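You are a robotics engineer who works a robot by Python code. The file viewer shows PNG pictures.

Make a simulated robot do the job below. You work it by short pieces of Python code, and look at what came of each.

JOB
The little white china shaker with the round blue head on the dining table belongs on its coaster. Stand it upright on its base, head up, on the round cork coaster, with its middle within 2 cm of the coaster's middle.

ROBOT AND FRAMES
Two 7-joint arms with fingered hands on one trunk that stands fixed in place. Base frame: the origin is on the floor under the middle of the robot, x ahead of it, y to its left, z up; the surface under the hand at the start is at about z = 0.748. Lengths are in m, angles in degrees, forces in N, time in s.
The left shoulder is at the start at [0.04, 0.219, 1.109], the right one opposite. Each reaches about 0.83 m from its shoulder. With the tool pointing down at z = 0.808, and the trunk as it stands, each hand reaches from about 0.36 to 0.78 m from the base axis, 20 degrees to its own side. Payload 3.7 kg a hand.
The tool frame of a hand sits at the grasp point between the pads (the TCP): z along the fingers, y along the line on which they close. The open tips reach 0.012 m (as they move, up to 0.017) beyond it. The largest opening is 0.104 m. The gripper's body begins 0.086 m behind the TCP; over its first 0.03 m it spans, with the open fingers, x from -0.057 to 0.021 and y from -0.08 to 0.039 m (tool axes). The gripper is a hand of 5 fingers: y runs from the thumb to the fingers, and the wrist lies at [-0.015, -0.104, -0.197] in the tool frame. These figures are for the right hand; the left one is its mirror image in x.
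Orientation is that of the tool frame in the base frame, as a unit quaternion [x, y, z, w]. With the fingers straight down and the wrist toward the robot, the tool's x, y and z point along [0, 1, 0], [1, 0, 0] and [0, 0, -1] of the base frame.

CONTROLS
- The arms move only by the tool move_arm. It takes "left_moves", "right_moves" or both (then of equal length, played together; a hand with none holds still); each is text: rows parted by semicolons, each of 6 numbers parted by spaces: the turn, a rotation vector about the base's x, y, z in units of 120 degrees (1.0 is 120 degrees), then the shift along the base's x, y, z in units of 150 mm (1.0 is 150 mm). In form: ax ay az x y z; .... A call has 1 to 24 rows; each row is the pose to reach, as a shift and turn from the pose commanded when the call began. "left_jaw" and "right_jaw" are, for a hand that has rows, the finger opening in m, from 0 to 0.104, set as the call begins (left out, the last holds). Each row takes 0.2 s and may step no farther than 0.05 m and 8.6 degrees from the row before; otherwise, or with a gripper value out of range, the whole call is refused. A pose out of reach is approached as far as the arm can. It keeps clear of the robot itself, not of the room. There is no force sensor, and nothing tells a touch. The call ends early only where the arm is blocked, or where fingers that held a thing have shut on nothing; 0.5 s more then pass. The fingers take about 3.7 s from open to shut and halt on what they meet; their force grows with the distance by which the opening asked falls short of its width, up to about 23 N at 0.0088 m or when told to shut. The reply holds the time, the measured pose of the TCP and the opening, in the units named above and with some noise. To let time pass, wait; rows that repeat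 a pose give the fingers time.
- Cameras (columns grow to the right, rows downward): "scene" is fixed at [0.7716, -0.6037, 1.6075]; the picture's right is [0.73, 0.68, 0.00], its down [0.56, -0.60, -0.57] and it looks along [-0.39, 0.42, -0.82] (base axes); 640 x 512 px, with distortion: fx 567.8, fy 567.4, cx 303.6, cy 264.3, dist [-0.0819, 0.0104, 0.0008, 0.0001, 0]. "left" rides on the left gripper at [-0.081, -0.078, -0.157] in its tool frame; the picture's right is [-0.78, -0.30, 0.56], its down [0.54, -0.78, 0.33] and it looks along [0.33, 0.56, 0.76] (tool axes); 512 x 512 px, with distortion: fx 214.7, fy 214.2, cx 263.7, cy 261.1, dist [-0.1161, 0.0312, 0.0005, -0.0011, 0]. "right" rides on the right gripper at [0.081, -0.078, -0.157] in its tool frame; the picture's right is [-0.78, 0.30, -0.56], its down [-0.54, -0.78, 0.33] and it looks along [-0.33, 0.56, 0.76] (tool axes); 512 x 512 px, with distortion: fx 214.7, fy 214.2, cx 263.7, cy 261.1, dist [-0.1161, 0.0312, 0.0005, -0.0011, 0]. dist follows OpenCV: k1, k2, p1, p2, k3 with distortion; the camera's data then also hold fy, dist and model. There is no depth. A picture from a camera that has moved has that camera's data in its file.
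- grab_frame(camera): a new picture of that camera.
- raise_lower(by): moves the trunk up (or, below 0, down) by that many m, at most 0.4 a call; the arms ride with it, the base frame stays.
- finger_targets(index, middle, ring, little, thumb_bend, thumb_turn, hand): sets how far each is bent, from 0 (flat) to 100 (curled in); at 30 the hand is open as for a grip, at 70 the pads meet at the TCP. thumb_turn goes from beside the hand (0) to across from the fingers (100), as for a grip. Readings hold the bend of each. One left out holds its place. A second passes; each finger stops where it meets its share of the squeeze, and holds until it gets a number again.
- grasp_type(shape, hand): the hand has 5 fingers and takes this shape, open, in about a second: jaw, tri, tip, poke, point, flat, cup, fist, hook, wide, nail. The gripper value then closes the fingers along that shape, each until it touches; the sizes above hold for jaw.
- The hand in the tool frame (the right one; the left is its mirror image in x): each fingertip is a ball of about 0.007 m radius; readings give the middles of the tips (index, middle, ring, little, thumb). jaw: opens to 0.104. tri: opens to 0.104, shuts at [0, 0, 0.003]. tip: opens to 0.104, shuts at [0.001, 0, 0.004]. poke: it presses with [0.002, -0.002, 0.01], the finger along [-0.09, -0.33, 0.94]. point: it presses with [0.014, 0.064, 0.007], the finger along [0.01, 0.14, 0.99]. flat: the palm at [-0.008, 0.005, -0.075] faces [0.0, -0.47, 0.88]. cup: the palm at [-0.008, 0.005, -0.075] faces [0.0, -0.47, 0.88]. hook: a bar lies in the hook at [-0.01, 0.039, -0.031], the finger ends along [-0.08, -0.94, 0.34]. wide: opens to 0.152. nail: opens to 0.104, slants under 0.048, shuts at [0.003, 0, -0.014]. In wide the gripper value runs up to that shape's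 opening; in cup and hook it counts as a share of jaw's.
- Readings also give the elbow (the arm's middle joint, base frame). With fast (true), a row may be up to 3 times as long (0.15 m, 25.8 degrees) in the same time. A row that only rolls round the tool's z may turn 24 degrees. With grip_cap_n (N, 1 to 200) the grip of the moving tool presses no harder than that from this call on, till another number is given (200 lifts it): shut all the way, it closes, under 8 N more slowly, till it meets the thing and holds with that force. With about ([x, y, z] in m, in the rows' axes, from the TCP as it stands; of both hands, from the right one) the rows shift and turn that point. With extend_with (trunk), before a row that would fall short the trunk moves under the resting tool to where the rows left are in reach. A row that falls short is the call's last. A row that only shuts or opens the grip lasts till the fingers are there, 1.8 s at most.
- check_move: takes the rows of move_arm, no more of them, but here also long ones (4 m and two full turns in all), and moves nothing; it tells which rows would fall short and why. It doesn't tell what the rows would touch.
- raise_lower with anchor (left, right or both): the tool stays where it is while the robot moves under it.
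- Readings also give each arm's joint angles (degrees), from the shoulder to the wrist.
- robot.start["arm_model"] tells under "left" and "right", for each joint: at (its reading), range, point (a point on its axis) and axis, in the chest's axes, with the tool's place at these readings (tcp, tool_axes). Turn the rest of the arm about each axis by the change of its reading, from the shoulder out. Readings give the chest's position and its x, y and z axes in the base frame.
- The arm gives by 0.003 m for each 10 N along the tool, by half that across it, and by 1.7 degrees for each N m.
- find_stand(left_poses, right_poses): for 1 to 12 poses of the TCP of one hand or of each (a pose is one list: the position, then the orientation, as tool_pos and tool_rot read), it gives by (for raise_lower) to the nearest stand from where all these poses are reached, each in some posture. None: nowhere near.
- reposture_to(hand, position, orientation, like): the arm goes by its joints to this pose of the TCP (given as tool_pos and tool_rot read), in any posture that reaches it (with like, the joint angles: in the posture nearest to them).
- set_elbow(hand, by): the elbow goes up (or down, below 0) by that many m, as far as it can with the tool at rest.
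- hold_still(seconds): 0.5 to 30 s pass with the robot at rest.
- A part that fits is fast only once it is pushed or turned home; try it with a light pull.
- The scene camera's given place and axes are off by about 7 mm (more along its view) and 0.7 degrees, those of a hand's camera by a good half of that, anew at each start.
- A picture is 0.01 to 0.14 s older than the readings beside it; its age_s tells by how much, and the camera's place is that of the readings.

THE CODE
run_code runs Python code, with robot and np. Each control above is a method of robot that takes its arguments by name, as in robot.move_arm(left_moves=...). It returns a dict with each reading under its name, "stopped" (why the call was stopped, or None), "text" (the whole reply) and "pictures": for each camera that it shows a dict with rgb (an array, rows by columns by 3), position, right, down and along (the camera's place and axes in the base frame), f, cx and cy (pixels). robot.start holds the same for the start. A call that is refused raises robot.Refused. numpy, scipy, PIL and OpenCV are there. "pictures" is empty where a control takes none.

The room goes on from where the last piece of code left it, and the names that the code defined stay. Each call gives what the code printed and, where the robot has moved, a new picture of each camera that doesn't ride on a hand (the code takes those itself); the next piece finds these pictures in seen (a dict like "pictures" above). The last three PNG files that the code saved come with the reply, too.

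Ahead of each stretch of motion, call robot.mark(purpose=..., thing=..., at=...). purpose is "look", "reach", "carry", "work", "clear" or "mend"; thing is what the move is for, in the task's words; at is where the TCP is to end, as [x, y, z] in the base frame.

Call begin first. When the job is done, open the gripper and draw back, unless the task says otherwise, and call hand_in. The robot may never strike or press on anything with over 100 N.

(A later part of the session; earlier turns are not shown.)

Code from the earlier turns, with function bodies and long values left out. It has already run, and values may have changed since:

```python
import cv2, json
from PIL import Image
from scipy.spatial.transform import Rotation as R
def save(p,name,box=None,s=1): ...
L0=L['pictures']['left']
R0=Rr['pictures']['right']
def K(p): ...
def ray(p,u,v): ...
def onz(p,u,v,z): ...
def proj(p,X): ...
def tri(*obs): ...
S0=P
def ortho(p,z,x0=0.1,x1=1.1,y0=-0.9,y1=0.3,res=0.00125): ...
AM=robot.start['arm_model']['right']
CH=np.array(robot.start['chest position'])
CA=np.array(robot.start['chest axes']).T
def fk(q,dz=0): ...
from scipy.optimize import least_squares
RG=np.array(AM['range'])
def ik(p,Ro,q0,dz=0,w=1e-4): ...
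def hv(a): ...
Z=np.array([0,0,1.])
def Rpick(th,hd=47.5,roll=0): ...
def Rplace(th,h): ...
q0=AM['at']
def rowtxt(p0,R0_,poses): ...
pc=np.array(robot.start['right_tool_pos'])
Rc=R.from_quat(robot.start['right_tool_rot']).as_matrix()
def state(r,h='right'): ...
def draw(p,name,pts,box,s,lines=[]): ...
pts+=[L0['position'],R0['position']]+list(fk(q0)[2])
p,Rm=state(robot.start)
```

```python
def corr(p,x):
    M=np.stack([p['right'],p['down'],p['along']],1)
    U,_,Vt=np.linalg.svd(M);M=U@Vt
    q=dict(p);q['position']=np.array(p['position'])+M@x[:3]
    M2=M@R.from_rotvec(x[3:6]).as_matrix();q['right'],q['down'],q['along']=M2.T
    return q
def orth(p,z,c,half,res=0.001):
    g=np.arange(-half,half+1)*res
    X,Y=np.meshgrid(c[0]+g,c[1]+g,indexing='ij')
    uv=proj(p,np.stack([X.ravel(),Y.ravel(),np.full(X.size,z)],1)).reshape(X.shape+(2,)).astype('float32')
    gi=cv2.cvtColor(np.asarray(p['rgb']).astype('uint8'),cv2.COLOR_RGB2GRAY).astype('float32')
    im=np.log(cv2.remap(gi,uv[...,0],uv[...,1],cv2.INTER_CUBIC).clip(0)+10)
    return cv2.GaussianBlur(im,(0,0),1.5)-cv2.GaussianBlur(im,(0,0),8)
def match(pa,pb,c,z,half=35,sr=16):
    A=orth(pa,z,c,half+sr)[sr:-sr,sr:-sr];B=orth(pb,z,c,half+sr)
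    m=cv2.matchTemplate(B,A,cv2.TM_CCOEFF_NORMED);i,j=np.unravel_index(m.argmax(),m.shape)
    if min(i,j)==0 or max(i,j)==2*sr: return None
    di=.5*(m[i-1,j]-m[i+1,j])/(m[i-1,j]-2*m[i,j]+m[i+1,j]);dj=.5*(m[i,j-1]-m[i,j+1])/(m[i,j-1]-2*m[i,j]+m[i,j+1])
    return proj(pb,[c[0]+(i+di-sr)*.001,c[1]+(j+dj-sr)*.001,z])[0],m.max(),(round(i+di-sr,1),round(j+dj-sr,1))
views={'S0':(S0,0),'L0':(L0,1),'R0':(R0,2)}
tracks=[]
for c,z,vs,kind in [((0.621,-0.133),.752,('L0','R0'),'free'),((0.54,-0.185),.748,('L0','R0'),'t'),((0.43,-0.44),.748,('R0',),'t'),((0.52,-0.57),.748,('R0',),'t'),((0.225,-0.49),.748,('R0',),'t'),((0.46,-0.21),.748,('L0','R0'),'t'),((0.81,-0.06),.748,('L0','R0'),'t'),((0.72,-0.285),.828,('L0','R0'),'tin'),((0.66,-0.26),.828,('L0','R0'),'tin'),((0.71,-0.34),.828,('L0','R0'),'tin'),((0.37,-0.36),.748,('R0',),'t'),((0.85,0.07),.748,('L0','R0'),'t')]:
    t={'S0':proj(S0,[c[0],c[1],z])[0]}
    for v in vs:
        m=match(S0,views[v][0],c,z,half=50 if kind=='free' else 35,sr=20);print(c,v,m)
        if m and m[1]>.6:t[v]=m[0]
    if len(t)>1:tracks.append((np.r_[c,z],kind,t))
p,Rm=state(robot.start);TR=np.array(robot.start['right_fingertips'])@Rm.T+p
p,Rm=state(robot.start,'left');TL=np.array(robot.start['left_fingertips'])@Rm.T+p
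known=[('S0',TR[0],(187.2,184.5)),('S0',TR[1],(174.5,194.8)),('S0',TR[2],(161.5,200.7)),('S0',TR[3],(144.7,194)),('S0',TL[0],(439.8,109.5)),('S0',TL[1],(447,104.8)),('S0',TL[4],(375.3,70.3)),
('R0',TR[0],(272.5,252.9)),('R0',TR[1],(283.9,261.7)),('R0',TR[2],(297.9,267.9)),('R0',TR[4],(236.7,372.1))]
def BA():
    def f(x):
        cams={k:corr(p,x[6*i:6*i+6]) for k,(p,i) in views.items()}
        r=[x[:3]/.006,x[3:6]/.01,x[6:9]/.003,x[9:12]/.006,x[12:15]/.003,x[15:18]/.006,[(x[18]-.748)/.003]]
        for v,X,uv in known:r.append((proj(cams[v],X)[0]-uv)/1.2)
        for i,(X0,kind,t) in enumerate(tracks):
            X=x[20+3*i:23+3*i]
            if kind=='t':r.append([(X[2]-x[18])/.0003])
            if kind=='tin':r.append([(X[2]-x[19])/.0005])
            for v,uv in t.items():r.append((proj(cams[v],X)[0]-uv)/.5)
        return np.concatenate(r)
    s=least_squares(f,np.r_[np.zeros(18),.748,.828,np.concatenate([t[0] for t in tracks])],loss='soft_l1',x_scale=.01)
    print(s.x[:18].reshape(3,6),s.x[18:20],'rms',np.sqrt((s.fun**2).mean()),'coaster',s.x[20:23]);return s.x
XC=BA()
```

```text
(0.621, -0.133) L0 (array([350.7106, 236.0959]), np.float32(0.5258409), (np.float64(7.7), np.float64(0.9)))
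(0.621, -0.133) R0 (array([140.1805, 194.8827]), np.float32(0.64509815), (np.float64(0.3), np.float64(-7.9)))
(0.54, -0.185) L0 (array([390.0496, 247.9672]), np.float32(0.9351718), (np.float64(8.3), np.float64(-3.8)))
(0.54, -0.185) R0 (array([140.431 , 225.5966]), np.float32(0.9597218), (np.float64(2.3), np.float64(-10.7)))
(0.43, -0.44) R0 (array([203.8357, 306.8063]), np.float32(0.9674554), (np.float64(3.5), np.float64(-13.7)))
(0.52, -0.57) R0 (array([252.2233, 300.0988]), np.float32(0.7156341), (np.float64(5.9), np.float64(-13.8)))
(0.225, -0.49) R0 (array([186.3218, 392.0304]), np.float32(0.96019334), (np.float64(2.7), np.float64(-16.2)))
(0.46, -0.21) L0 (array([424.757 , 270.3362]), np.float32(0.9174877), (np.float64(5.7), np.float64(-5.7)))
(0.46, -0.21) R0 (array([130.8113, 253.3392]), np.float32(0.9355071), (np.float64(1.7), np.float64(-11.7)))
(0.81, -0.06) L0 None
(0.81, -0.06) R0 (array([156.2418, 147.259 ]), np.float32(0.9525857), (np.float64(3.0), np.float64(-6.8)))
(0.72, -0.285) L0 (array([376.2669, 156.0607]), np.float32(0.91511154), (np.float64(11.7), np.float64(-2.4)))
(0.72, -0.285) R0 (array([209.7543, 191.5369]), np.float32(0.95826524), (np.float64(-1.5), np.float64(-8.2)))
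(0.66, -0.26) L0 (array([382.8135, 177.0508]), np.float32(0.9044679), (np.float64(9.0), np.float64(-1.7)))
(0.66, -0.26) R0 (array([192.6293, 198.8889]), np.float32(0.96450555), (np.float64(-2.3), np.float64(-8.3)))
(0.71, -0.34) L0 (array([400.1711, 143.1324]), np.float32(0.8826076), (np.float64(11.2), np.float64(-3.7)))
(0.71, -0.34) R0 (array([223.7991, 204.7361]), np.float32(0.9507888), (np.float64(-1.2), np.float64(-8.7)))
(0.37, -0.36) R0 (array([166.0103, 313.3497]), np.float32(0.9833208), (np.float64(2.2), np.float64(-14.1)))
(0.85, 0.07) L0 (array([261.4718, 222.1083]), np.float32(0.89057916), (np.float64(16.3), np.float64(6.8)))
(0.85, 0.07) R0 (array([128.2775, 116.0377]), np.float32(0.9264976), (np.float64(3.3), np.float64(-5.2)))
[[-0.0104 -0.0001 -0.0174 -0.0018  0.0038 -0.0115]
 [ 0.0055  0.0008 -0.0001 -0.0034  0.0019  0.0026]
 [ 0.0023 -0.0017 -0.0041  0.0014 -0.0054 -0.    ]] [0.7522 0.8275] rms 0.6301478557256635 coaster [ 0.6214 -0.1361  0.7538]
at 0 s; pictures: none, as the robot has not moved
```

```python
def cam(p,i): return corr(p,XC[6*i:6*i+6])
Sc,Lc,Rc0=cam(S0,0),cam(L0,1),cam(R0,2)
corn=[((852,255),(872,524)),((715,222),(748,578)),((385,283),(402,580)),((322,328),(333,538)),((246,308),(262,576)),((138,385),(146,512))]
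def shk(zt):
    out=[]
    for (a,b),hz in zip(corn,(.0275,.026,.022,.021,.020,.019)):
        A=onz(Sc,225+a[0]/10-.5,395+a[1]/10-.5,zt+hz);B=onz(Sc,225+b[0]/10-.5,395+b[1]/10-.5,zt+hz)
        o=Sc['position'];m=(A+B)/2;d=(m-o)/np.linalg.norm(m-o)
        out.append((m,np.linalg.norm(np.cross(A-B,d))/2))
    return out
o=shk(.75);B0=o[0][0];AX=o[-1][0]-B0;AX/=np.linalg.norm(AX)
prof=[(float((m-B0)@AX),float(r)) for m,r in o]
print(B0,AX,np.degrees(np.arctan2(-AX[1],-AX[0])),np.round(prof,4))
def rings(B,ax):
    e1=np.cross(ax,[.3,.5,.8]);e1/=np.linalg.norm(e1);e2=np.cross(ax,e1);t=np.linspace(0,2*np.pi,40)[:,None]
    return [B+ax*s+r*(np.cos(t)*e1+np.sin(t)*e2) for s,r in prof]
draw(Rc0,'a.png',[],(195,235,255,295),14,rings(B0,AX));draw(Lc,'b.png',[],(452,140,512,200),14,rings(B0,AX))
print('mill top',tri((Sc,129,366),(Rc0,257.5,331.5)),np.linalg.norm(onz(Sc,111,366,.926)-onz(Sc,147,366,.926)))
G=B0+AX*0.048
for th in(20,23,26,30):
    for roll in (0,5):
        q,e=ik(G+[0,0,.003],Rpick(th,roll=roll),q0);pts=fk(q)[2];print(th,roll,q.round(),pts[3],pts[5],pts[6])
```

```text
[ 0.5958 -0.4053  0.7775] [-0.6784 -0.7306 -0.0776] 47.12233919977121 [[0.     0.0198]
 [0.0198 0.0262]
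 [0.0711 0.0218]
 [0.0812 0.0155]
 [0.0924 0.0197]
 [0.1095 0.0094]]
mill top (array([ 0.3878, -0.5426,  0.9211]), [0.0011, 0.0011]) 0.04856391635623208
20 0 [ 24.  50. -17.  87.  33. -62.  62.] [ 0.1406 -0.4585  0.9269] [ 0.4312 -0.43    0.9569] [ 0.4657 -0.4413  0.9157]
20 5 [ 28.  51. -20.  83.  40. -64.  60.] [ 0.1517 -0.4609  0.9368] [ 0.4431 -0.4409  0.9653] [ 0.4748 -0.4496  0.9214]
23 0 [ 21.  50. -15.  87.  35. -59.  61.] [ 0.1337 -0.4583  0.923 ] [ 0.4249 -0.4369  0.9524] [ 0.4608 -0.4466  0.912 ]
23 5 [ 25.  51. -18.  84.  41. -61.  60.] [ 0.1446 -0.462   0.9338] [ 0.4365 -0.4475  0.9608] [ 0.4697 -0.4547  0.9178]
26 0 [ 19.  50. -12.  87.  36. -56.  61.] [ 0.127  -0.4574  0.9187] [ 0.4188 -0.4436  0.9474] [ 0.4561 -0.4517  0.908 ]
26 5 [ 23.  51. -15.  84.  43. -59.  60.] [ 0.1378 -0.4624  0.9305] [ 0.43   -0.4539  0.9559] [ 0.4648 -0.4596  0.9137]
30 0 [ 16.  49.  -9.  87.  38. -53.  59.] [ 0.1187 -0.4551  0.9123] [ 0.4109 -0.4522  0.94  ] [ 0.4501 -0.4583  0.9021]
30 5 [ 20.  51. -12.  84.  45. -55.  59.] [ 0.1291 -0.4621  0.9256] [ 0.4217 -0.462   0.9485] [ 0.4583 -0.4659  0.9078]
at 0 s; pictures: a.png, b.png
```

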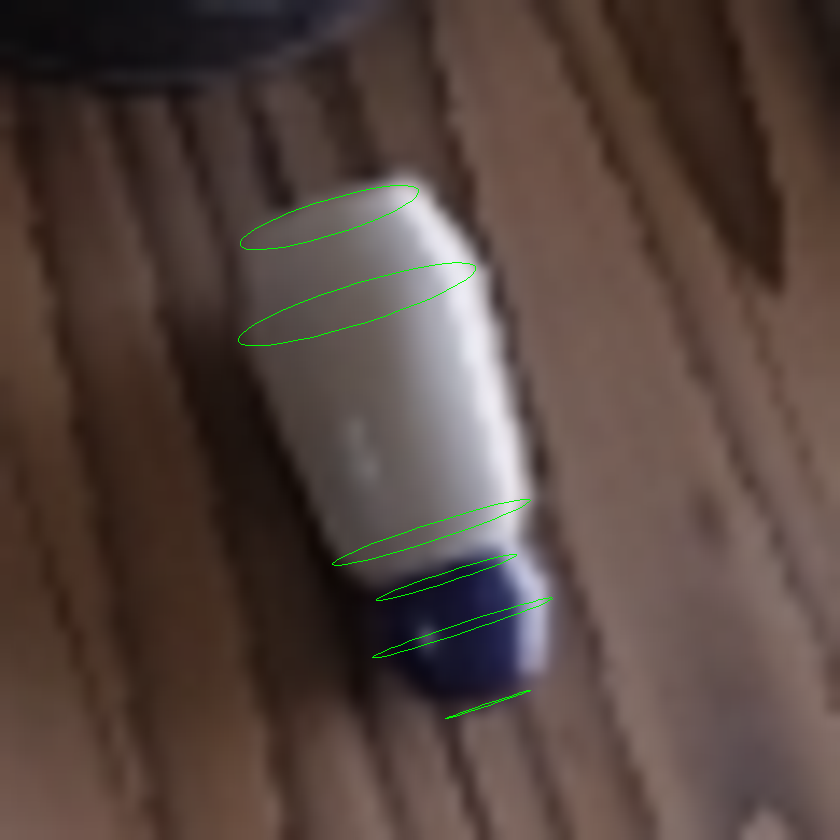

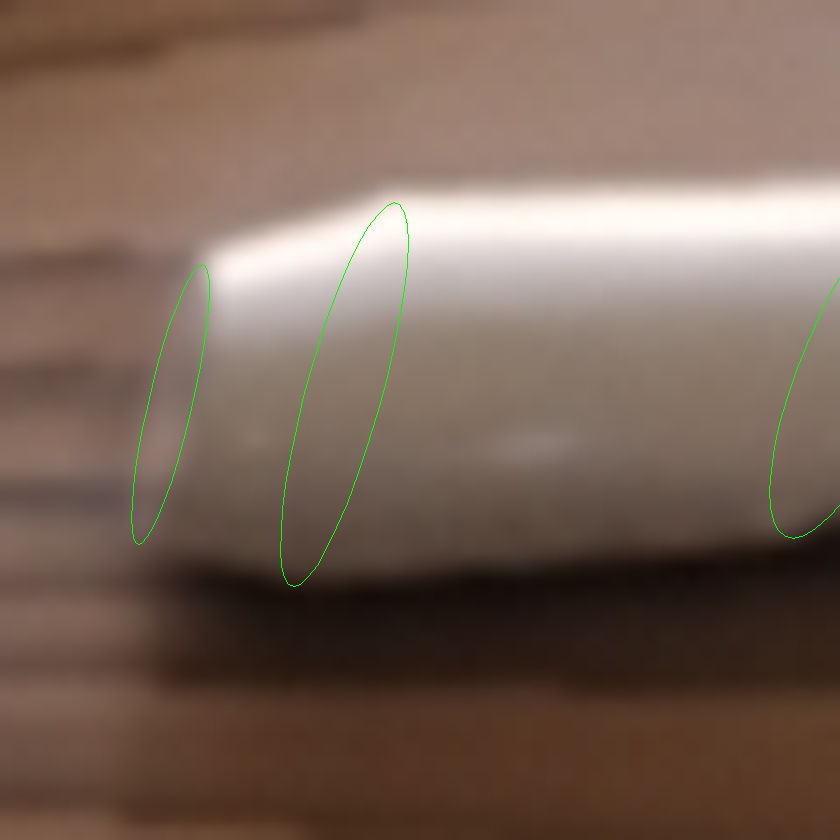

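```python
from scipy.special import comb
def bez(P,s):
    P=np.array(P,float);n=len(P)-1
    return sum(comb(n,i)*s**i*(1-s)**(n-i)*P[i] for i in range(n+1))
def ease(n): 
    t=np.arange(1,n+1)/n;return 3*t**2-2*t**3
def slerp(A,B,s): return R.from_rotvec(R.from_matrix(B@A.T).as_rotvec()*s).as_matrix()@A
def steps(poses):
    ps=[(pc,Rc)]+poses
    return max(np.linalg.norm(a[0]-b[0]) for a,b in zip(ps,ps[1:])),max(np.degrees(R.from_matrix(a[1]@b[1].T).magnitude()) for a,b in zip(ps,ps[1:]))
def go(poses,**kw):
    global pc,Rc,last
    last=robot.move_arm(right_moves=rowtxt(pc,Rc,poses),**kw)
    pc,Rc=np.array(poses[-1][0],float),poses[-1][1]
    print({k:v for k,v in last.items() if k.startswith('right') or k in('stopped','clock','chest position')})
    p,Rm=state(last);print('err',p-pc,np.degrees(R.from_matrix(Rm@Rc.T).as_rotvec()))
    return last
Rg=Rpick(26,47.1);pre=G+[0,0,.075]
poses=[(bez([pc,[0.53,-0.435,1.03],pre],s),slerp(Rc,Rg,s)) for s in ease(14)]
print(steps(poses),robot.check_move(right_moves=rowtxt(pc,Rc,poses))['text'])
robot.mark(purpose='reach',thing='white china shaker',at=[float(v) for v in G+[0,0,.003]])
go(poses,right_jaw=0.09)
R1=robot.grab_frame(camera='right')['pictures']['right'];L1=robot.grab_frame(camera='left')['pictures']['left'];st1=last
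p,Rm=state(last);T1=np.array(last['right_fingertips'])@Rm.T+p
draw(cam(R1,2),'a.png',T1,(120,200,340,420),5,rings(B0,AX));save(L1,'l.png',s=2)
```

```text
(np.float64(0.04280370734341718), np.float64(5.304098117221714)) every row is in reach
right fingertips at the last pose, as now bent (base frame): [[0.609, -0.473, 0.848], [0.6, -0.485, 0.84], [0.588, -0.497, 0.836], [0.572, -0.512, 0.847], [0.519, -0.398, 0.847]]
{'stopped': None, 'clock': 3.8, 'right_tool_pos': [0.5615, -0.4392, 0.8497], 'right_tool_rot': [0.893, 0.392, 0.204, -0.088], 'right_grip_width': 0.0904, 'right_shape': 'jaw', 'right_bend': [36.0, 36.0, 35.0, 37.0, 35.0, 98.0], 'right_fingertips': [[0.006, 0.0528, 0.0042], [-0.0107, 0.0524, 0.0037], [-0.0273, 0.053, -0.0002], [-0.0423, 0.0521, -0.0172], [0.0003, -0.0524, 0.0029]], 'right_joint angles': [-57.7, 115.9, 27.5, 94.5, 50.5, -27.4, 111.8], 'right_elbow': [0.1757, -0.4993, 1.1731], "right joints allow a turn about the tool's z of": [90.0, -70.0], 'chest position': [0.0008, -0.0022, 1.1145]}
err [-0.0018  0.0012  0.0009] [-0.3524  0.1101  0.2635]
at 4 s; pictures: scene, a.png, l.png
```

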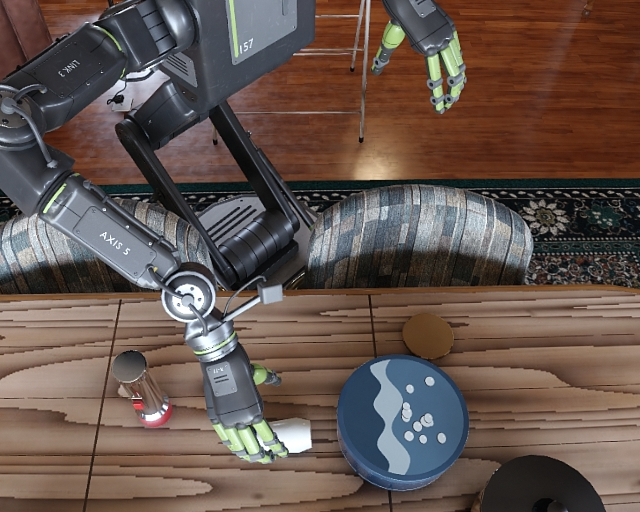

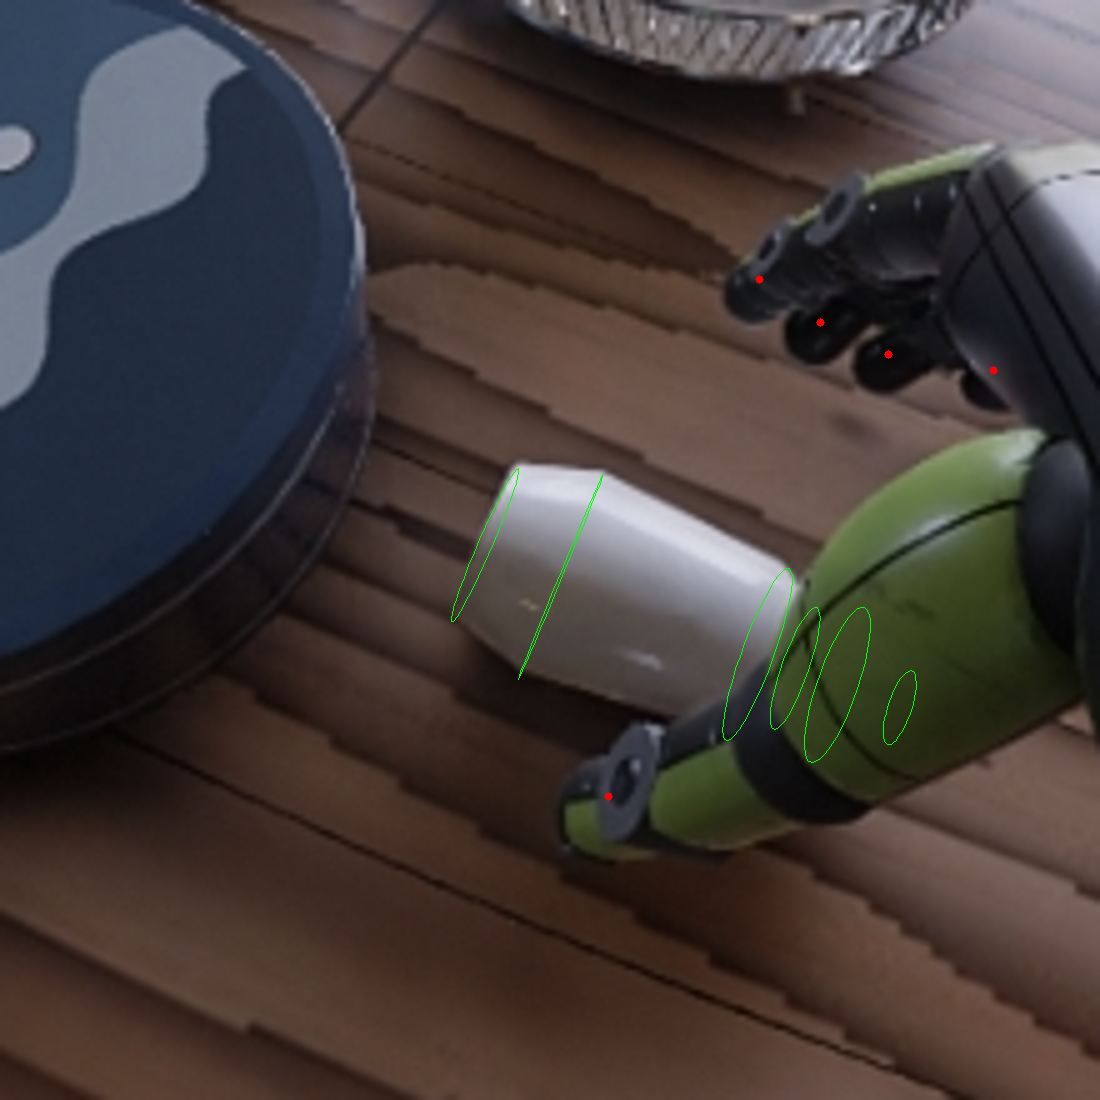

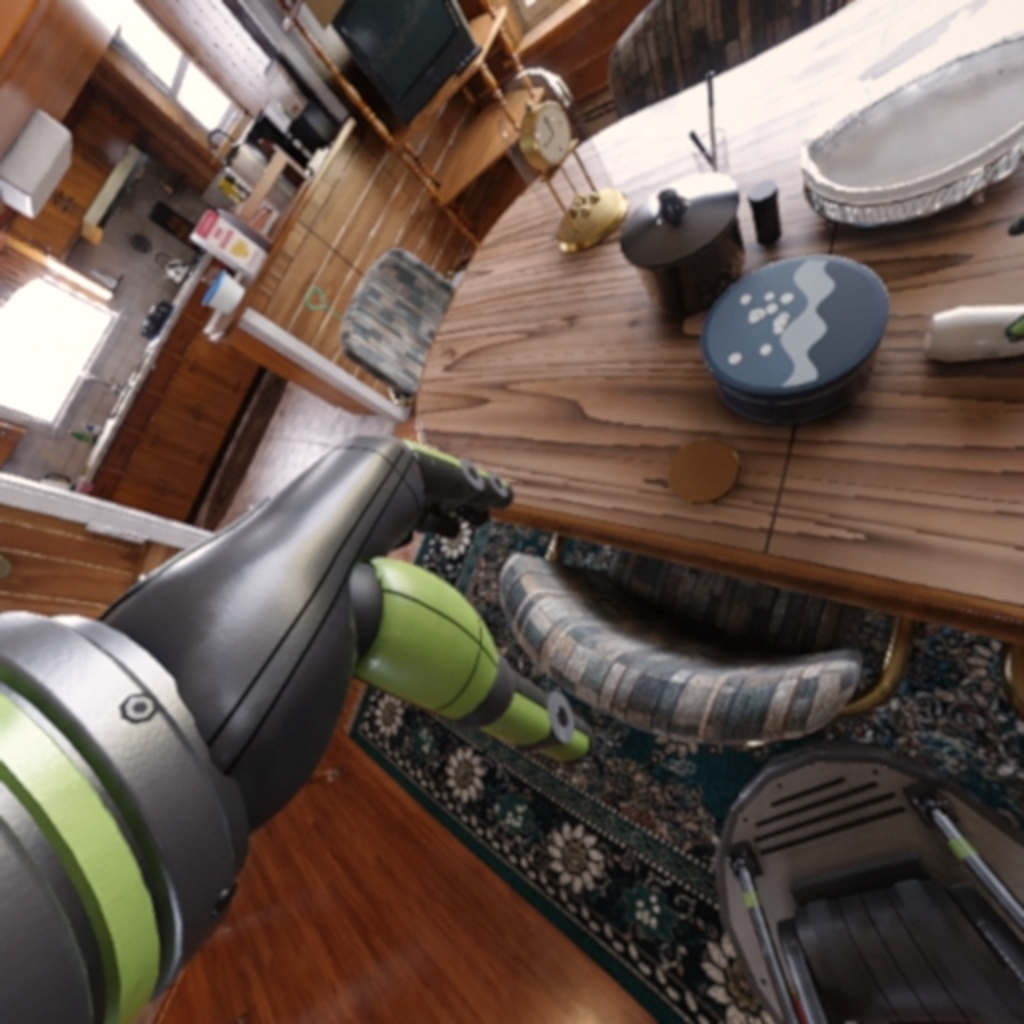

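```python
S1=seen['scene'];views['R1']=(R1,2)
Sc=cam(S0,0);R1c=cam(R1,2)
for c,z,kind in [((0.54,-0.185),.751,'t'),((0.46,-0.21),.751,'t'),((0.72,-0.29),.8275,'tin'),((0.66,-0.26),.8275,'tin'),((0.71,-0.345),.8275,'tin'),((0.5,-0.33),.751,'t'),((0.70,-0.5),.751,'t'),((0.40,-0.36),.751,'t')]:
    t={'S0':proj(Sc,[c[0],c[1],z])[0]}
    for v in('R1','R0'):
        m=match(Sc,cam(*views[v]),c,z,half=30,sr=8);print(c,v,m)
        if m and m[1]>.8:t[v]=m[0]
    if len(t)>1:tracks.append((np.r_[c,z],kind,t))
XC=BA();Sc=cam(S0,0);R1c=cam(R1,2)
print('base centre',tri((Sc,225+86.2-.5,395+38.95-.5),(R1c,120+(513+450)/10-.5,200+(463+620)/10-.5)))
print('belly centre',tri((Sc,225+73.15-.5,395+40-.5),(R1c,120+(603+519)/10-.5,200+(471+679)/10-.5)))
draw(cam(S1,0),'a.png',list(T1)+[R1['position']],(100,240,340,490),4)
print(G)
for h in (-15,-30,-45):
    r=robot.check_move(right_moves=rowtxt(pc,Rc,[(G+[0,0,.003],Rg),([0.55,-0.41,0.89],Rg),([0.622,-0.137,0.87],Rplace(21.5,h)),([0.622,-0.137,0.80],Rplace(21.5,h))]))
    print(h,{k:v for k,v in r.items() if k!='pictures'})
```

```text
(0.54, -0.185) R1 (array([  6.7157, 453.7742]), np.float32(0.35811692), (np.float64(1.4), np.float64(-2.1)))
(0.54, -0.185) R0 (array([138.5509, 224.4045]), np.float32(0.95645374), (np.float64(1.6), np.float64(-0.6)))
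(0.46, -0.21) R1 None
(0.46, -0.21) R0 (array([128.6047, 251.8467]), np.float32(0.9417009), (np.float64(1.2), np.float64(-1.2)))
(0.72, -0.29) R1 (array([ 87.8706, 230.556 ]), np.float32(0.9852221), (np.float64(-2.2), np.float64(-1.8)))
(0.72, -0.29) R0 (array([209.6301, 192.1648]), np.float32(0.96511954), (np.float64(-0.7), np.float64(0.3)))
(0.66, -0.26) R1 (array([ 57.5845, 281.5515]), np.float32(0.9732026), (np.float64(-1.2), np.float64(-2.5)))
(0.66, -0.26) R0 (array([191.2915, 198.1969]), np.float32(0.9725798), (np.float64(-0.4), np.float64(0.1)))
(0.71, -0.345) R1 (array([137.5356, 225.2096]), np.float32(0.97997946), (np.float64(-1.7), np.float64(-0.8)))
(0.71, -0.345) R0 (array([223.4889, 205.0997]), np.float32(0.97436905), (np.float64(-0.2), np.float64(0.3)))
(0.5, -0.33) R1 (array([180.6939, 417.4854]), np.float32(0.9949372), (np.float64(2.1), np.float64(-1.1)))
(0.5, -0.33) R0 (array([177.5662, 264.5887]), np.float32(0.98599404), (np.float64(0.7), np.float64(-0.7)))
(0.7, -0.5) R1 (array([254.0305, 238.3272]), np.float32(0.31653515), (np.float64(-1.1), np.float64(-4.0)))
(0.7, -0.5) R0 None
(0.4, -0.36) R1 (array([238.1924, 512.8966]), np.float32(0.24665008), (np.float64(5.0), np.float64(1.9)))
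(0.4, -0.36) R0 (array([168.4194, 301.2726]), np.float32(0.9793663), (np.float64(0.8), np.float64(-0.7)))
[[-0.0089 -0.0008 -0.02   -0.0033  0.0022 -0.0124]
 [ 0.0048  0.0014  0.     -0.0056  0.0017  0.0026]
 [ 0.0024 -0.0018 -0.0058  0.0005 -0.006  -0.0017]] [0.7491 0.8246] rms 0.5839969909725405 coaster [ 0.6219 -0.1345  0.7504]
base centre (array([ 0.5971, -0.4049,  0.7745]), [0.0007, 0.0007])
belly centre (array([ 0.5831, -0.4198,  0.7722]), [0.0, 0.0])
[ 0.5633 -0.4404  0.7738]
-15 {'stopped': None, 'text': 'right hand would fall short: row 3, 4 (row 3: joint 1, 2 at its end (1 is at the shoulder); short by 0.082 m and 40.0 degrees; another posture of the arm reaches the last pose; with extend_with the robot looks for a place from which the rows are in reach)\nright fingertips at the last pose, as now bent (base frame): [[0.635, -0.086, 0.793], [0.642, -0.087, 0.808], [0.644, -0.087, 0.825], [0.634, -0.085, 0.846], [0.61, -0.187, 0.799]]', 'right hand would fall short': 'row 3, 4 (row 3: joint 1, 2 at its end (1 is at the shoulder); short by 0.082 m and 40.0 degrees; another posture of the arm reaches the last pose; with extend_with the robot looks for a place from which the rows are in reach)', 'right fingertips at the last pose, as now bent (base frame)': [[0.635, -0.086, 0.793], [0.642, -0.087, 0.808], [0.644, -0.087, 0.825], [0.634, -0.085, 0.846], [0.61, -0.187, 0.799]]}
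-30 {'stopped': None, 'text': 'right hand would fall short: row 3, 4 (row 3: joint 1, 2 at its end (1 is at the shoulder); short by 0.105 m and 48.0 degrees; another posture of the arm reaches the last pose; with extend_with the robot looks for a place from which the rows are in reach)\nright fingertips at the last pose, as now bent (base frame): [[0.648, -0.091, 0.793], [0.653, -0.094, 0.808], [0.656, -0.094, 0.825], [0.647, -0.09, 0.846], [0.597, -0.183, 0.799]]', 'right hand would fall short': 'row 3, 4 (row 3: joint 1, 2 at its end (1 is at the shoulder); short by 0.105 m and 48.0 degrees; another posture of the arm reaches the last pose; with extend_with the robot looks for a place from which the rows are in reach)', 'right fingertips at the last pose, as now bent (base frame)': [[0.648, -0.091, 0.793], [0.653, -0.094, 0.808], [0.656, -0.094, 0.825], [0.647, -0.09, 0.846], [0.597, -0.183, 0.799]]}
-45 {'stopped': None, 'text': 'right hand would fall short: row 3, 4 (row 3: joint 1, 2 at its end (1 is at the shoulder); short by 0.122 m and 53.0 degrees; another posture of the arm reaches the last pose; with extend_with the robot looks for a place from which the rows are in reach)\nright fingertips at the last pose, as now bent (base frame): [[0.658, -0.1, 0.793], [0.663, -0.104, 0.808], [0.665, -0.105, 0.825], [0.657, -0.098, 0.846], [0.585, -0.175, 0.799]]', 'right hand would fall short': 'row 3, 4 (row 3: joint 1, 2 at its end (1 is at the shoulder); short by 0.122 m and 53.0 degrees; another posture of the arm reaches the last pose; with extend_with the robot looks for a place from which the rows are in reach)', 'right fingertips at the last pose, as now bent (base frame)': [[0.658, -0.1, 0.793], [0.663, -0.104, 0.808], [0.665, -0.105, 0.825], [0.657, -0.098, 0.846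], [0.585, -0.175, 0.799]]}
at 4 s; pictures: scene, a.png
```

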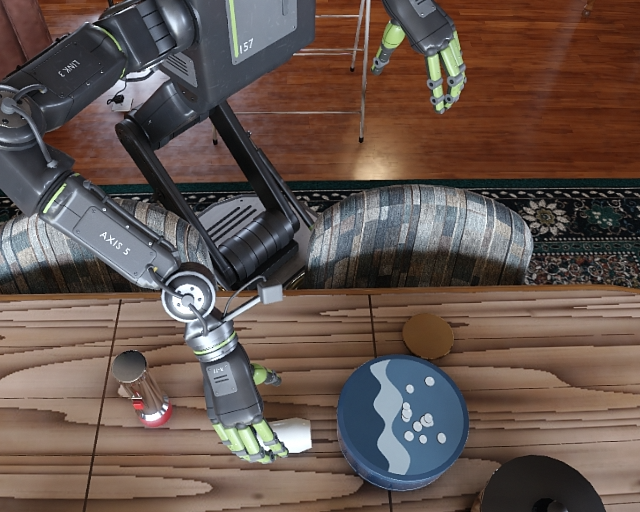

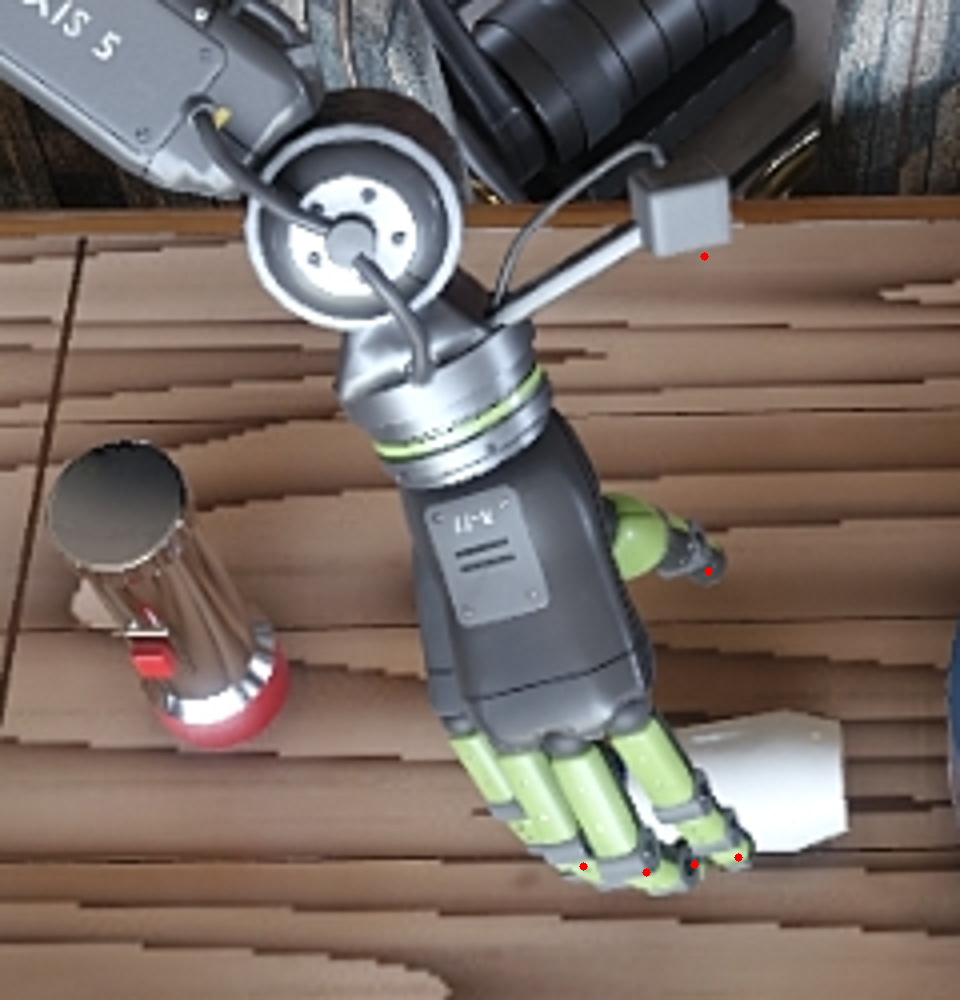

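```python
ZT=0.7487
o=shk(ZT-.0008);B0=o[0][0];AX=o[-1][0]-B0;AX/=np.linalg.norm(AX);prof=[(float((m-B0)@AX),float(r)) for m,r in o]
G=B0+AX*0.048;print(B0,AX,G)
qn=np.array(last['right_joint angles']);print(fk(qn)[0])
MILL=np.array([0.388,-0.543]);TIN=np.array([0.688,-0.302])
qg,e=ik(G+[0,0,.004],Rg,qn);print('grasp',qg.round(),e,fk(qg)[2][3])
for lift in([0.55,-0.42,0.88],[0.53,-0.38,0.90],[0.52,-0.36,0.93]):
    ql,e=ik(np.array(lift),Rg,qn);print('lift',lift,ql.round(),round(e,4),robot.check_move(right_moves=rowtxt(pc,Rc,[(G+[0,0,.004],Rg),(lift,Rg)]))['text'].split('\n')[0])
    for like in([45,35,-66,95,-13,-40,0],[70,45,-90,100,20,-40,-20]):
        qp,e=ik(np.array([0.615,-0.135,0.87]),Rplace(21.5,-20),like);print('  to',qp.round(),round(e,4))
        for s in np.linspace(0,1,9):
            t,Rm,pts=fk(ql+(qp-ql)*s);print('     ',t,'wrist',pts[5],'elbow',pts[3],'mill',np.linalg.norm(t[:2]-MILL).round(3),'head dir',Rm@Rg.T@AX)
```

```text
0.88] wrist [ 0.4055 -0.4222  1.0506] elbow [ 0.1575 -0.5043  1.1844] mill 0.203 head dir [-0.6773 -0.7316 -0.0773]
      [ 0.5137 -0.4967  0.8748] wrist [ 0.3694 -0.4713  1.0437] elbow [ 0.1083 -0.5237  1.1671] mill 0.134 head dir [-0.6275 -0.7733  0.0911]
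      [ 0.4803 -0.5358  0.8485] wrist [ 0.3398 -0.4953  1.0176] elbow [ 0.0721 -0.5341  1.1316] mill 0.093 head dir [-0.5423 -0.8017  0.2514]
      [ 0.4643 -0.5355  0.8102] wrist [ 0.326  -0.4918  0.9804] elbow [ 0.055  -0.5351  1.0845] mill 0.077 head dir [-0.4032 -0.827   0.3918]
      [ 0.4727 -0.4991  0.7746] wrist [ 0.3314 -0.4613  0.9437] elbow [ 0.06   -0.5268  1.0344] mill 0.095 head dir [-0.214  -0.8288  0.5171]
      [ 0.5035 -0.4333  0.7563] wrist [ 0.3523 -0.4073  0.919 ] elbow [ 0.0865 -0.5095  0.9901] mill 0.159 head dir [-0.008  -0.7643  0.6448]
      [ 0.5471 -0.3457  0.7654] wrist [ 0.3799 -0.3359  0.9136] elbow [ 0.1306 -0.4839  0.9597] mill 0.253 head dir [ 0.1481 -0.5963  0.789 ]
      [ 0.5892 -0.2439  0.805 ] wrist [ 0.4028 -0.2547  0.9279] elbow [ 0.1856 -0.4511  0.9489] mill 0.36 head dir [ 0.1697 -0.3238  0.9308]
      [ 0.615 -0.135  0.87 ] wrist [ 0.4121 -0.1722  0.9563] elbow [ 0.2432 -0.4122  0.9603] mill 0.467 head dir [-0.0005  0.0022  1.    ]
  to [ 58.  42. -77. 105.  -3. -43.  -1.] 0.0
      [ 0.55 -0.42  0.88] wrist [ 0.4055 -0.4222  1.0506] elbow [ 0.1575 -0.5043  1.1844] mill 0.203 head dir [-0.6773 -0.7316 -0.0773]
      [ 0.513  -0.4988  0.875 ] wrist [ 0.3687 -0.4722  1.0438] elbow [ 0.108  -0.5235  1.1683] mill 0.133 head dir [-0.6355 -0.7669  0.0888]
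      [ 0.4791 -0.538   0.848 ] wrist [ 0.3388 -0.4962  1.0171] elbow [ 0.072  -0.534   1.1333] mill 0.091 head dir [-0.5572 -0.7936  0.2445]
      [ 0.4635 -0.5362  0.8088] wrist [ 0.3255 -0.4916  0.9791] elbow [ 0.056  -0.5352  1.0867] mill 0.076 head dir [-0.4223 -0.8229  0.38  ]
      [ 0.4731 -0.4973  0.7729] wrist [ 0.3321 -0.4594  0.9423] elbow [ 0.0629 -0.5273  1.0376] mill 0.097 head dir [-0.2333 -0.833   0.5018]
      [ 0.5052 -0.4291  0.7555] wrist [ 0.3541 -0.4037  0.9184] elbow [ 0.0919 -0.5107  0.9954] mill 0.163 head dir [-0.0228 -0.7768  0.6294]
      [ 0.549  -0.3404  0.7661] wrist [ 0.3818 -0.3315  0.9142] elbow [ 0.1383 -0.4861  0.9686] mill 0.259 head dir [ 0.1405 -0.6124  0.778 ]
      [ 0.5903 -0.2398  0.8064] wrist [ 0.4037 -0.2512  0.9292] elbow [ 0.1947 -0.4544  0.9629] mill 0.364 head dir [ 0.1679 -0.3355  0.9269]
      [ 0.615 -0.135  0.87 ] wrist [ 0.4121 -0.1722  0.9563] elbow [ 0.2521 -0.4171  0.9804] mill 0.467 head dir [-0.0005  0.0022  1.    ]
lift [0.53, -0.38, 0.9] [-46. 113.  28. 110.  51. -42. 113.] 0.0 every row is in reach
  to [ 52.  41. -70. 105.  -2. -43.  -8.] 0.0
      [ 0.53 -0.38  0.9 ] wrist [ 0.3855 -0.3822  1.0706] elbow [ 0.1474 -0.5073  1.1881] mill 0.216 head dir [-0.6773 -0.7316 -0.0773]
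      [ 0.5058 -0.4551  0.8936] wrist [ 0.3589 -0.4322  1.0606] elbow [ 0.1014 -0.5253  1.1663] mill 0.147 head dir [-0.6279 -0.7751  0.0704]
      [ 0.4821 -0.4963  0.8684] wrist [ 0.3367 -0.4595  1.0342] elbow [ 0.069  -0.5346  1.1284] mill 0.105 head dir [-0.5466 -0.8079  0.2204]
      [ 0.4718 -0.5013  0.8322] wrist [ 0.3272 -0.4612  0.998 ] elbow [ 0.0554 -0.5348  1.0809] mill 0.094 head dir [-0.4143 -0.8354  0.3612]
      [ 0.4815 -0.472   0.7978] wrist [ 0.3337 -0.4371  0.9619] elbow [ 0.0628 -0.5259  1.0317] mill 0.117 head dir [-0.2324 -0.8375  0.4946]
      [ 0.5103 -0.4138  0.7782] wrist [ 0.3536 -0.3901  0.9359] elbow [ 0.0903 -0.5084  0.9891] mill 0.178 head dir [-0.031  -0.7736  0.6329]
      [ 0.5503 -0.3337  0.7829] wrist [ 0.3793 -0.3253  0.9267] elbow [ 0.134  -0.4829  0.96  ] mill 0.265 head dir [ 0.1261 -0.6064  0.7851]
      [ 0.5896 -0.2385  0.8148] wrist [ 0.4014 -0.2501  0.9351] elbow [ 0.1875 -0.4505  0.9497] mill 0.365 head dir [ 0.1563 -0.3318  0.9303]
      [ 0.615 -0.135  0.87 ] wrist [ 0.4121 -0.1722  0.9563] elbow [ 0.2432 -0.4122  0.9603] mill 0.467 head dir [-0.0005  0.0022  1.    ]
  to [ 58.  42. -77. 105.  -3. -43.  -1.] 0.0
      [ 0.53 -0.38  0.9 ] wrist [ 0.3855 -0.3822  1.0706] elbow [ 0.1474 -0.5073  1.1881] mill 0.216 head dir [-0.6773 -0.7316 -0.0773]
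      [ 0.5053 -0.457   0.8936] wrist [ 0.3583 -0.4329  1.0604] elbow [ 0.101  -0.5251  1.1674] mill 0.145 head dir [-0.6362 -0.7686  0.0675]
      [ 0.4812 -0.4983  0.8677] wrist [ 0.3359 -0.4602  1.0334] elbow [ 0.0689 -0.5345  1.1301] mill 0.103 head dir [-0.5616 -0.7997  0.2125]
      [ 0.4713 -0.5017  0.8306] wrist [ 0.3269 -0.4608  0.9964] elbow [ 0.0565 -0.5349  1.0831] mill 0.093 head dir [-0.4333 -0.8313  0.3481]
      [ 0.4822 -0.4699  0.7961] wrist [ 0.3345 -0.435   0.9603] elbow [ 0.0658 -0.5265  1.035 ] mill 0.119 head dir [-0.2515 -0.8416  0.4779]
      [ 0.5121 -0.4093  0.7774] wrist [ 0.3553 -0.3862  0.9352] elbow [ 0.0957 -0.5097  0.9946] mill 0.182 head dir [-0.0458 -0.7861  0.6164]
      [ 0.5522 -0.328   0.7835] wrist [ 0.381  -0.3206  0.9272] elbow [ 0.1416 -0.4851  0.9691] mill 0.271 head dir [ 0.1184 -0.6226  0.7735]
      [ 0.5905 -0.2341  0.8161] wrist [ 0.4022 -0.2464  0.9361] elbow [ 0.1964 -0.4538  0.9637] mill 0.369 head dir [ 0.1544 -0.3438  0.9263]
      [ 0.615 -0.135  0.87 ] wrist [ 0.4121 -0.1722  0.9563] elbow [ 0.2521 -0.4171  0.9804] mill 0.467 head dir [-0.0005  0.0022  1.    ]
lift [0.52, -0.36, 0.93] [-41. 113.  28. 114.  55. -47. 113.] 0.0 every row is in reach
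  to [ 52.  41. -70. 105.  -2. -43.  -8.] 0.0
      [ 0.52 -0.36  0.93] wrist [ 0.3755 -0.3622  1.1006] elbow [ 0.1397 -0.5072  1.1981] mill 0.226 head dir [-0.6773 -0.7316 -0.0773]
      [ 0.5024 -0.4338  0.9202] wrist [ 0.3541 -0.4131  1.0862] elbow [ 0.0966 -0.5252  1.1713] mill 0.158 head dir [-0.629  -0.7755  0.0546]
      [ 0.4844 -0.4761  0.8925] wrist [ 0.3365 -0.4426  1.0568] elbow [ 0.0677 -0.5346  1.1306] mill 0.117 head dir [-0.549  -0.8123  0.1967]
      [ 0.4777 -0.484   0.8546] wrist [ 0.3299 -0.4473  1.0184] elbow [ 0.0571 -0.5348  1.082 ] mill 0.107 head dir [-0.4191 -0.8428  0.3377]
      [ 0.4885 -0.4587  0.8184] wrist [ 0.3376 -0.4266  0.9802] elbow [ 0.0665 -0.526   1.033 ] mill 0.131 head dir [-0.2398 -0.8454  0.4773]
      [ 0.5161 -0.4048  0.796 ] wrist [ 0.3569 -0.3829  0.9514] elbow [ 0.0946 -0.5084  0.991 ] mill 0.188 head dir [-0.0402 -0.7803  0.6241]
      [ 0.5538 -0.3286  0.7961] wrist [ 0.3811 -0.3212  0.9381] elbow [ 0.1374 -0.4829  0.9623] mill 0.271 head dir [ 0.1172 -0.6113  0.7827]
      [ 0.5907 -0.2366  0.822 ] wrist [ 0.4018 -0.2483  0.9411] elbow [ 0.1893 -0.4505  0.9514] mill 0.367 head dir [ 0.1506 -0.3344  0.9303]
      [ 0.615 -0.135  0.87 ] wrist [ 0.4121 -0.1722  0.9563] elbow [ 0.2432 -0.4122  0.9603] mill 0.467 head dir [-0.0005  0.0022  1.    ]
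  to [ 58.  42. -77. 105.  -3. -43.  -1.] 0.0
      [ 0.52 -0.36  0.93] wrist [ 0.3755 -0.3622  1.1006] elbow [ 0.1397 -0.5072  1.1981] mill 0.226 head dir [-0.6773 -0.7316 -0.0773]
      [ 0.502  -0.4357  0.9201] wrist [ 0.3536 -0.4139  1.086 ] elbow [ 0.0962 -0.5251  1.1724] mill 0.156 head dir [-0.6376 -0.7686  0.0514]
      [ 0.4836 -0.4782  0.8917] wrist [ 0.3358 -0.4433  1.0559] elbow [ 0.0675 -0.5345  1.1322] mill 0.115 head dir [-0.5647 -0.8035  0.1884]
      [ 0.4773 -0.4846  0.853 ] wrist [ 0.3298 -0.4469  1.0168] elbow [ 0.058  -0.5349  1.0843] mill 0.107 head dir [-0.4389 -0.838   0.3243]
      [ 0.4892 -0.4567  0.8167] wrist [ 0.3383 -0.4244  0.9786] elbow [ 0.0693 -0.5265  1.0364] mill 0.133 head dir [-0.2597 -0.8489  0.4604]
      [ 0.5178 -0.4004  0.7952] wrist [ 0.3584 -0.379   0.9506] elbow [ 0.0997 -0.5097  0.9967] mill 0.193 head dir [-0.0557 -0.7924  0.6074]
      [ 0.5555 -0.3231  0.7967] wrist [ 0.3827 -0.3164  0.9384] elbow [ 0.1448 -0.4851  0.9716] mill 0.276 head dir [ 0.1089 -0.6274  0.771 ]
      [ 0.5916 -0.2322  0.8232] wrist [ 0.4026 -0.2446  0.942 ] elbow [ 0.1981 -0.4538  0.9656] mill 0.372 head dir [ 0.1484 -0.3465  0.9263]
      [ 0.615 -0.135  0.87 ] wrist [ 0.4121 -0.1722  0.9563] elbow [ 0.2521 -0.4171  0.9804] mill 0.467 head dir [-0.0005  0.0022  1.    ]
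at 4 s; pictures: scene
```

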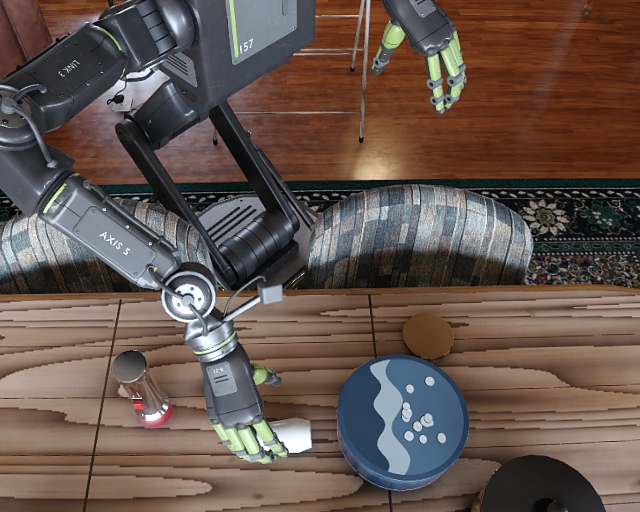

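```python
import time
Pg=G+[0,0,.0045];PP=np.array([0.615,-0.135,0.85])
t0=time.time()
for via in([0.48,-0.36,0.92],[0.44,-0.36,0.92],[0.40,-0.34,0.92],[0.36,-0.32,0.92],[0.42,-0.40,0.98]):
    for fr in(0,0.3,0.6):
        Rp=Rplace(21.5,-25)
        r=robot.check_move(right_moves=rowtxt(pc,Rc,[(Pg,Rg),(Pg+[-.005,.005,.05],Rg),(via,slerp(Rg,Rp,fr)),(PP,Rp),(PP-[0,0,.05],Rp)]))
        print(via,fr,r['text'].split('\n')[0][:170])
print(time.time()-t0)
```

```text
[0.48, -0.36, 0.92] 0 right hand would fall short: row 4, 5 (row 4: joint 1, 2 at its end (1 is at the shoulder); short by 0.098 m and 48.0 degrees; another posture of the arm reaches the last
[0.48, -0.36, 0.92] 0.3 right hand would fall short: row 4, 5 (row 4: joint 1, 2 at its end (1 is at the shoulder); short by 0.099 m and 33.0 degrees; another posture of the arm reaches the last
[0.48, -0.36, 0.92] 0.6 right hand would fall short: row 4, 5 (row 4: joint 1, 2 at its end (1 is at the shoulder); short by 0.098 m and 19.0 degrees; another posture of the arm reaches the last
[0.44, -0.36, 0.92] 0 right hand would fall short: row 4, 5 (row 4: joint 1, 2 at its end (1 is at the shoulder); short by 0.103 m and 47.0 degrees; another posture of the arm reaches the last
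[0.44, -0.36, 0.92] 0.3 right hand would fall short: row 4, 5 (row 4: joint 1, 2 at its end (1 is at the shoulder); short by 0.103 m and 32.0 degrees; another posture of the arm reaches the last
[0.44, -0.36, 0.92] 0.6 right hand would fall short: row 4, 5 (row 4: joint 1, 2 at its end (1 is at the shoulder); short by 0.102 m and 18.0 degrees; another posture of the arm reaches the last
[0.4, -0.34, 0.92] 0 right hand would fall short: row 4, 5 (row 4: joint 1, 2 at its end (1 is at the shoulder); short by 0.109 m and 48.0 degrees; another posture of the arm reaches the last
[0.4, -0.34, 0.92] 0.3 right hand would fall short: row 3, 4, 5 (row 3: joint 4 at its end (1 is at the shoulder); short by 0.009 m and 2.0 degrees; another posture of the arm reaches the last 
[0.4, -0.34, 0.92] 0.6 right hand would fall short: row 3 (row 3: joint 4 at its end (1 is at the shoulder); short by 0.021 m and 8.0 degrees; another posture of the arm reaches the last pose; 
[0.36, -0.32, 0.92] 0 right hand would fall short: row 3, 4, 5 (row 3: joint 4 at its end (1 is at the shoulder); short by 0.028 m and 0.0 degrees; another posture of the arm reaches the last 
[0.36, -0.32, 0.92] 0.3 right hand would fall short: row 3, 4 (row 3: joint 4 at its end (1 is at the shoulder); short by 0.049 m and 8.0 degrees; another posture of the arm reaches the last pos
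[0.36, -0.32, 0.92] 0.6 right hand would fall short: row 3, 4 (row 3: joint 4 at its end (1 is at the shoulder); short by 0.062 m and 19.0 degrees; another posture of the arm reaches the last po
[0.42, -0.4, 0.98] 0 right hand would fall short: row 4, 5 (row 4: joint 1, 2 at its end (1 is at the shoulder); short by 0.094 m and 35.0 degrees; another posture of the arm reaches the last
[0.42, -0.4, 0.98] 0.3 right hand would fall short: row 4, 5 (row 4: joint 1, 2 at its end (1 is at the shoulder); short by 0.093 m and 24.0 degrees; another posture of the arm reaches the last
[0.42, -0.4, 0.98] 0.6 right hand would fall short: row 4, 5 (row 4: joint 1, 2 at its end (1 is at the shoulder); short by 0.089 m and 14.0 degrees; another posture of the arm reaches the last
16.667318105697632
at 4 s; pictures: scene
```

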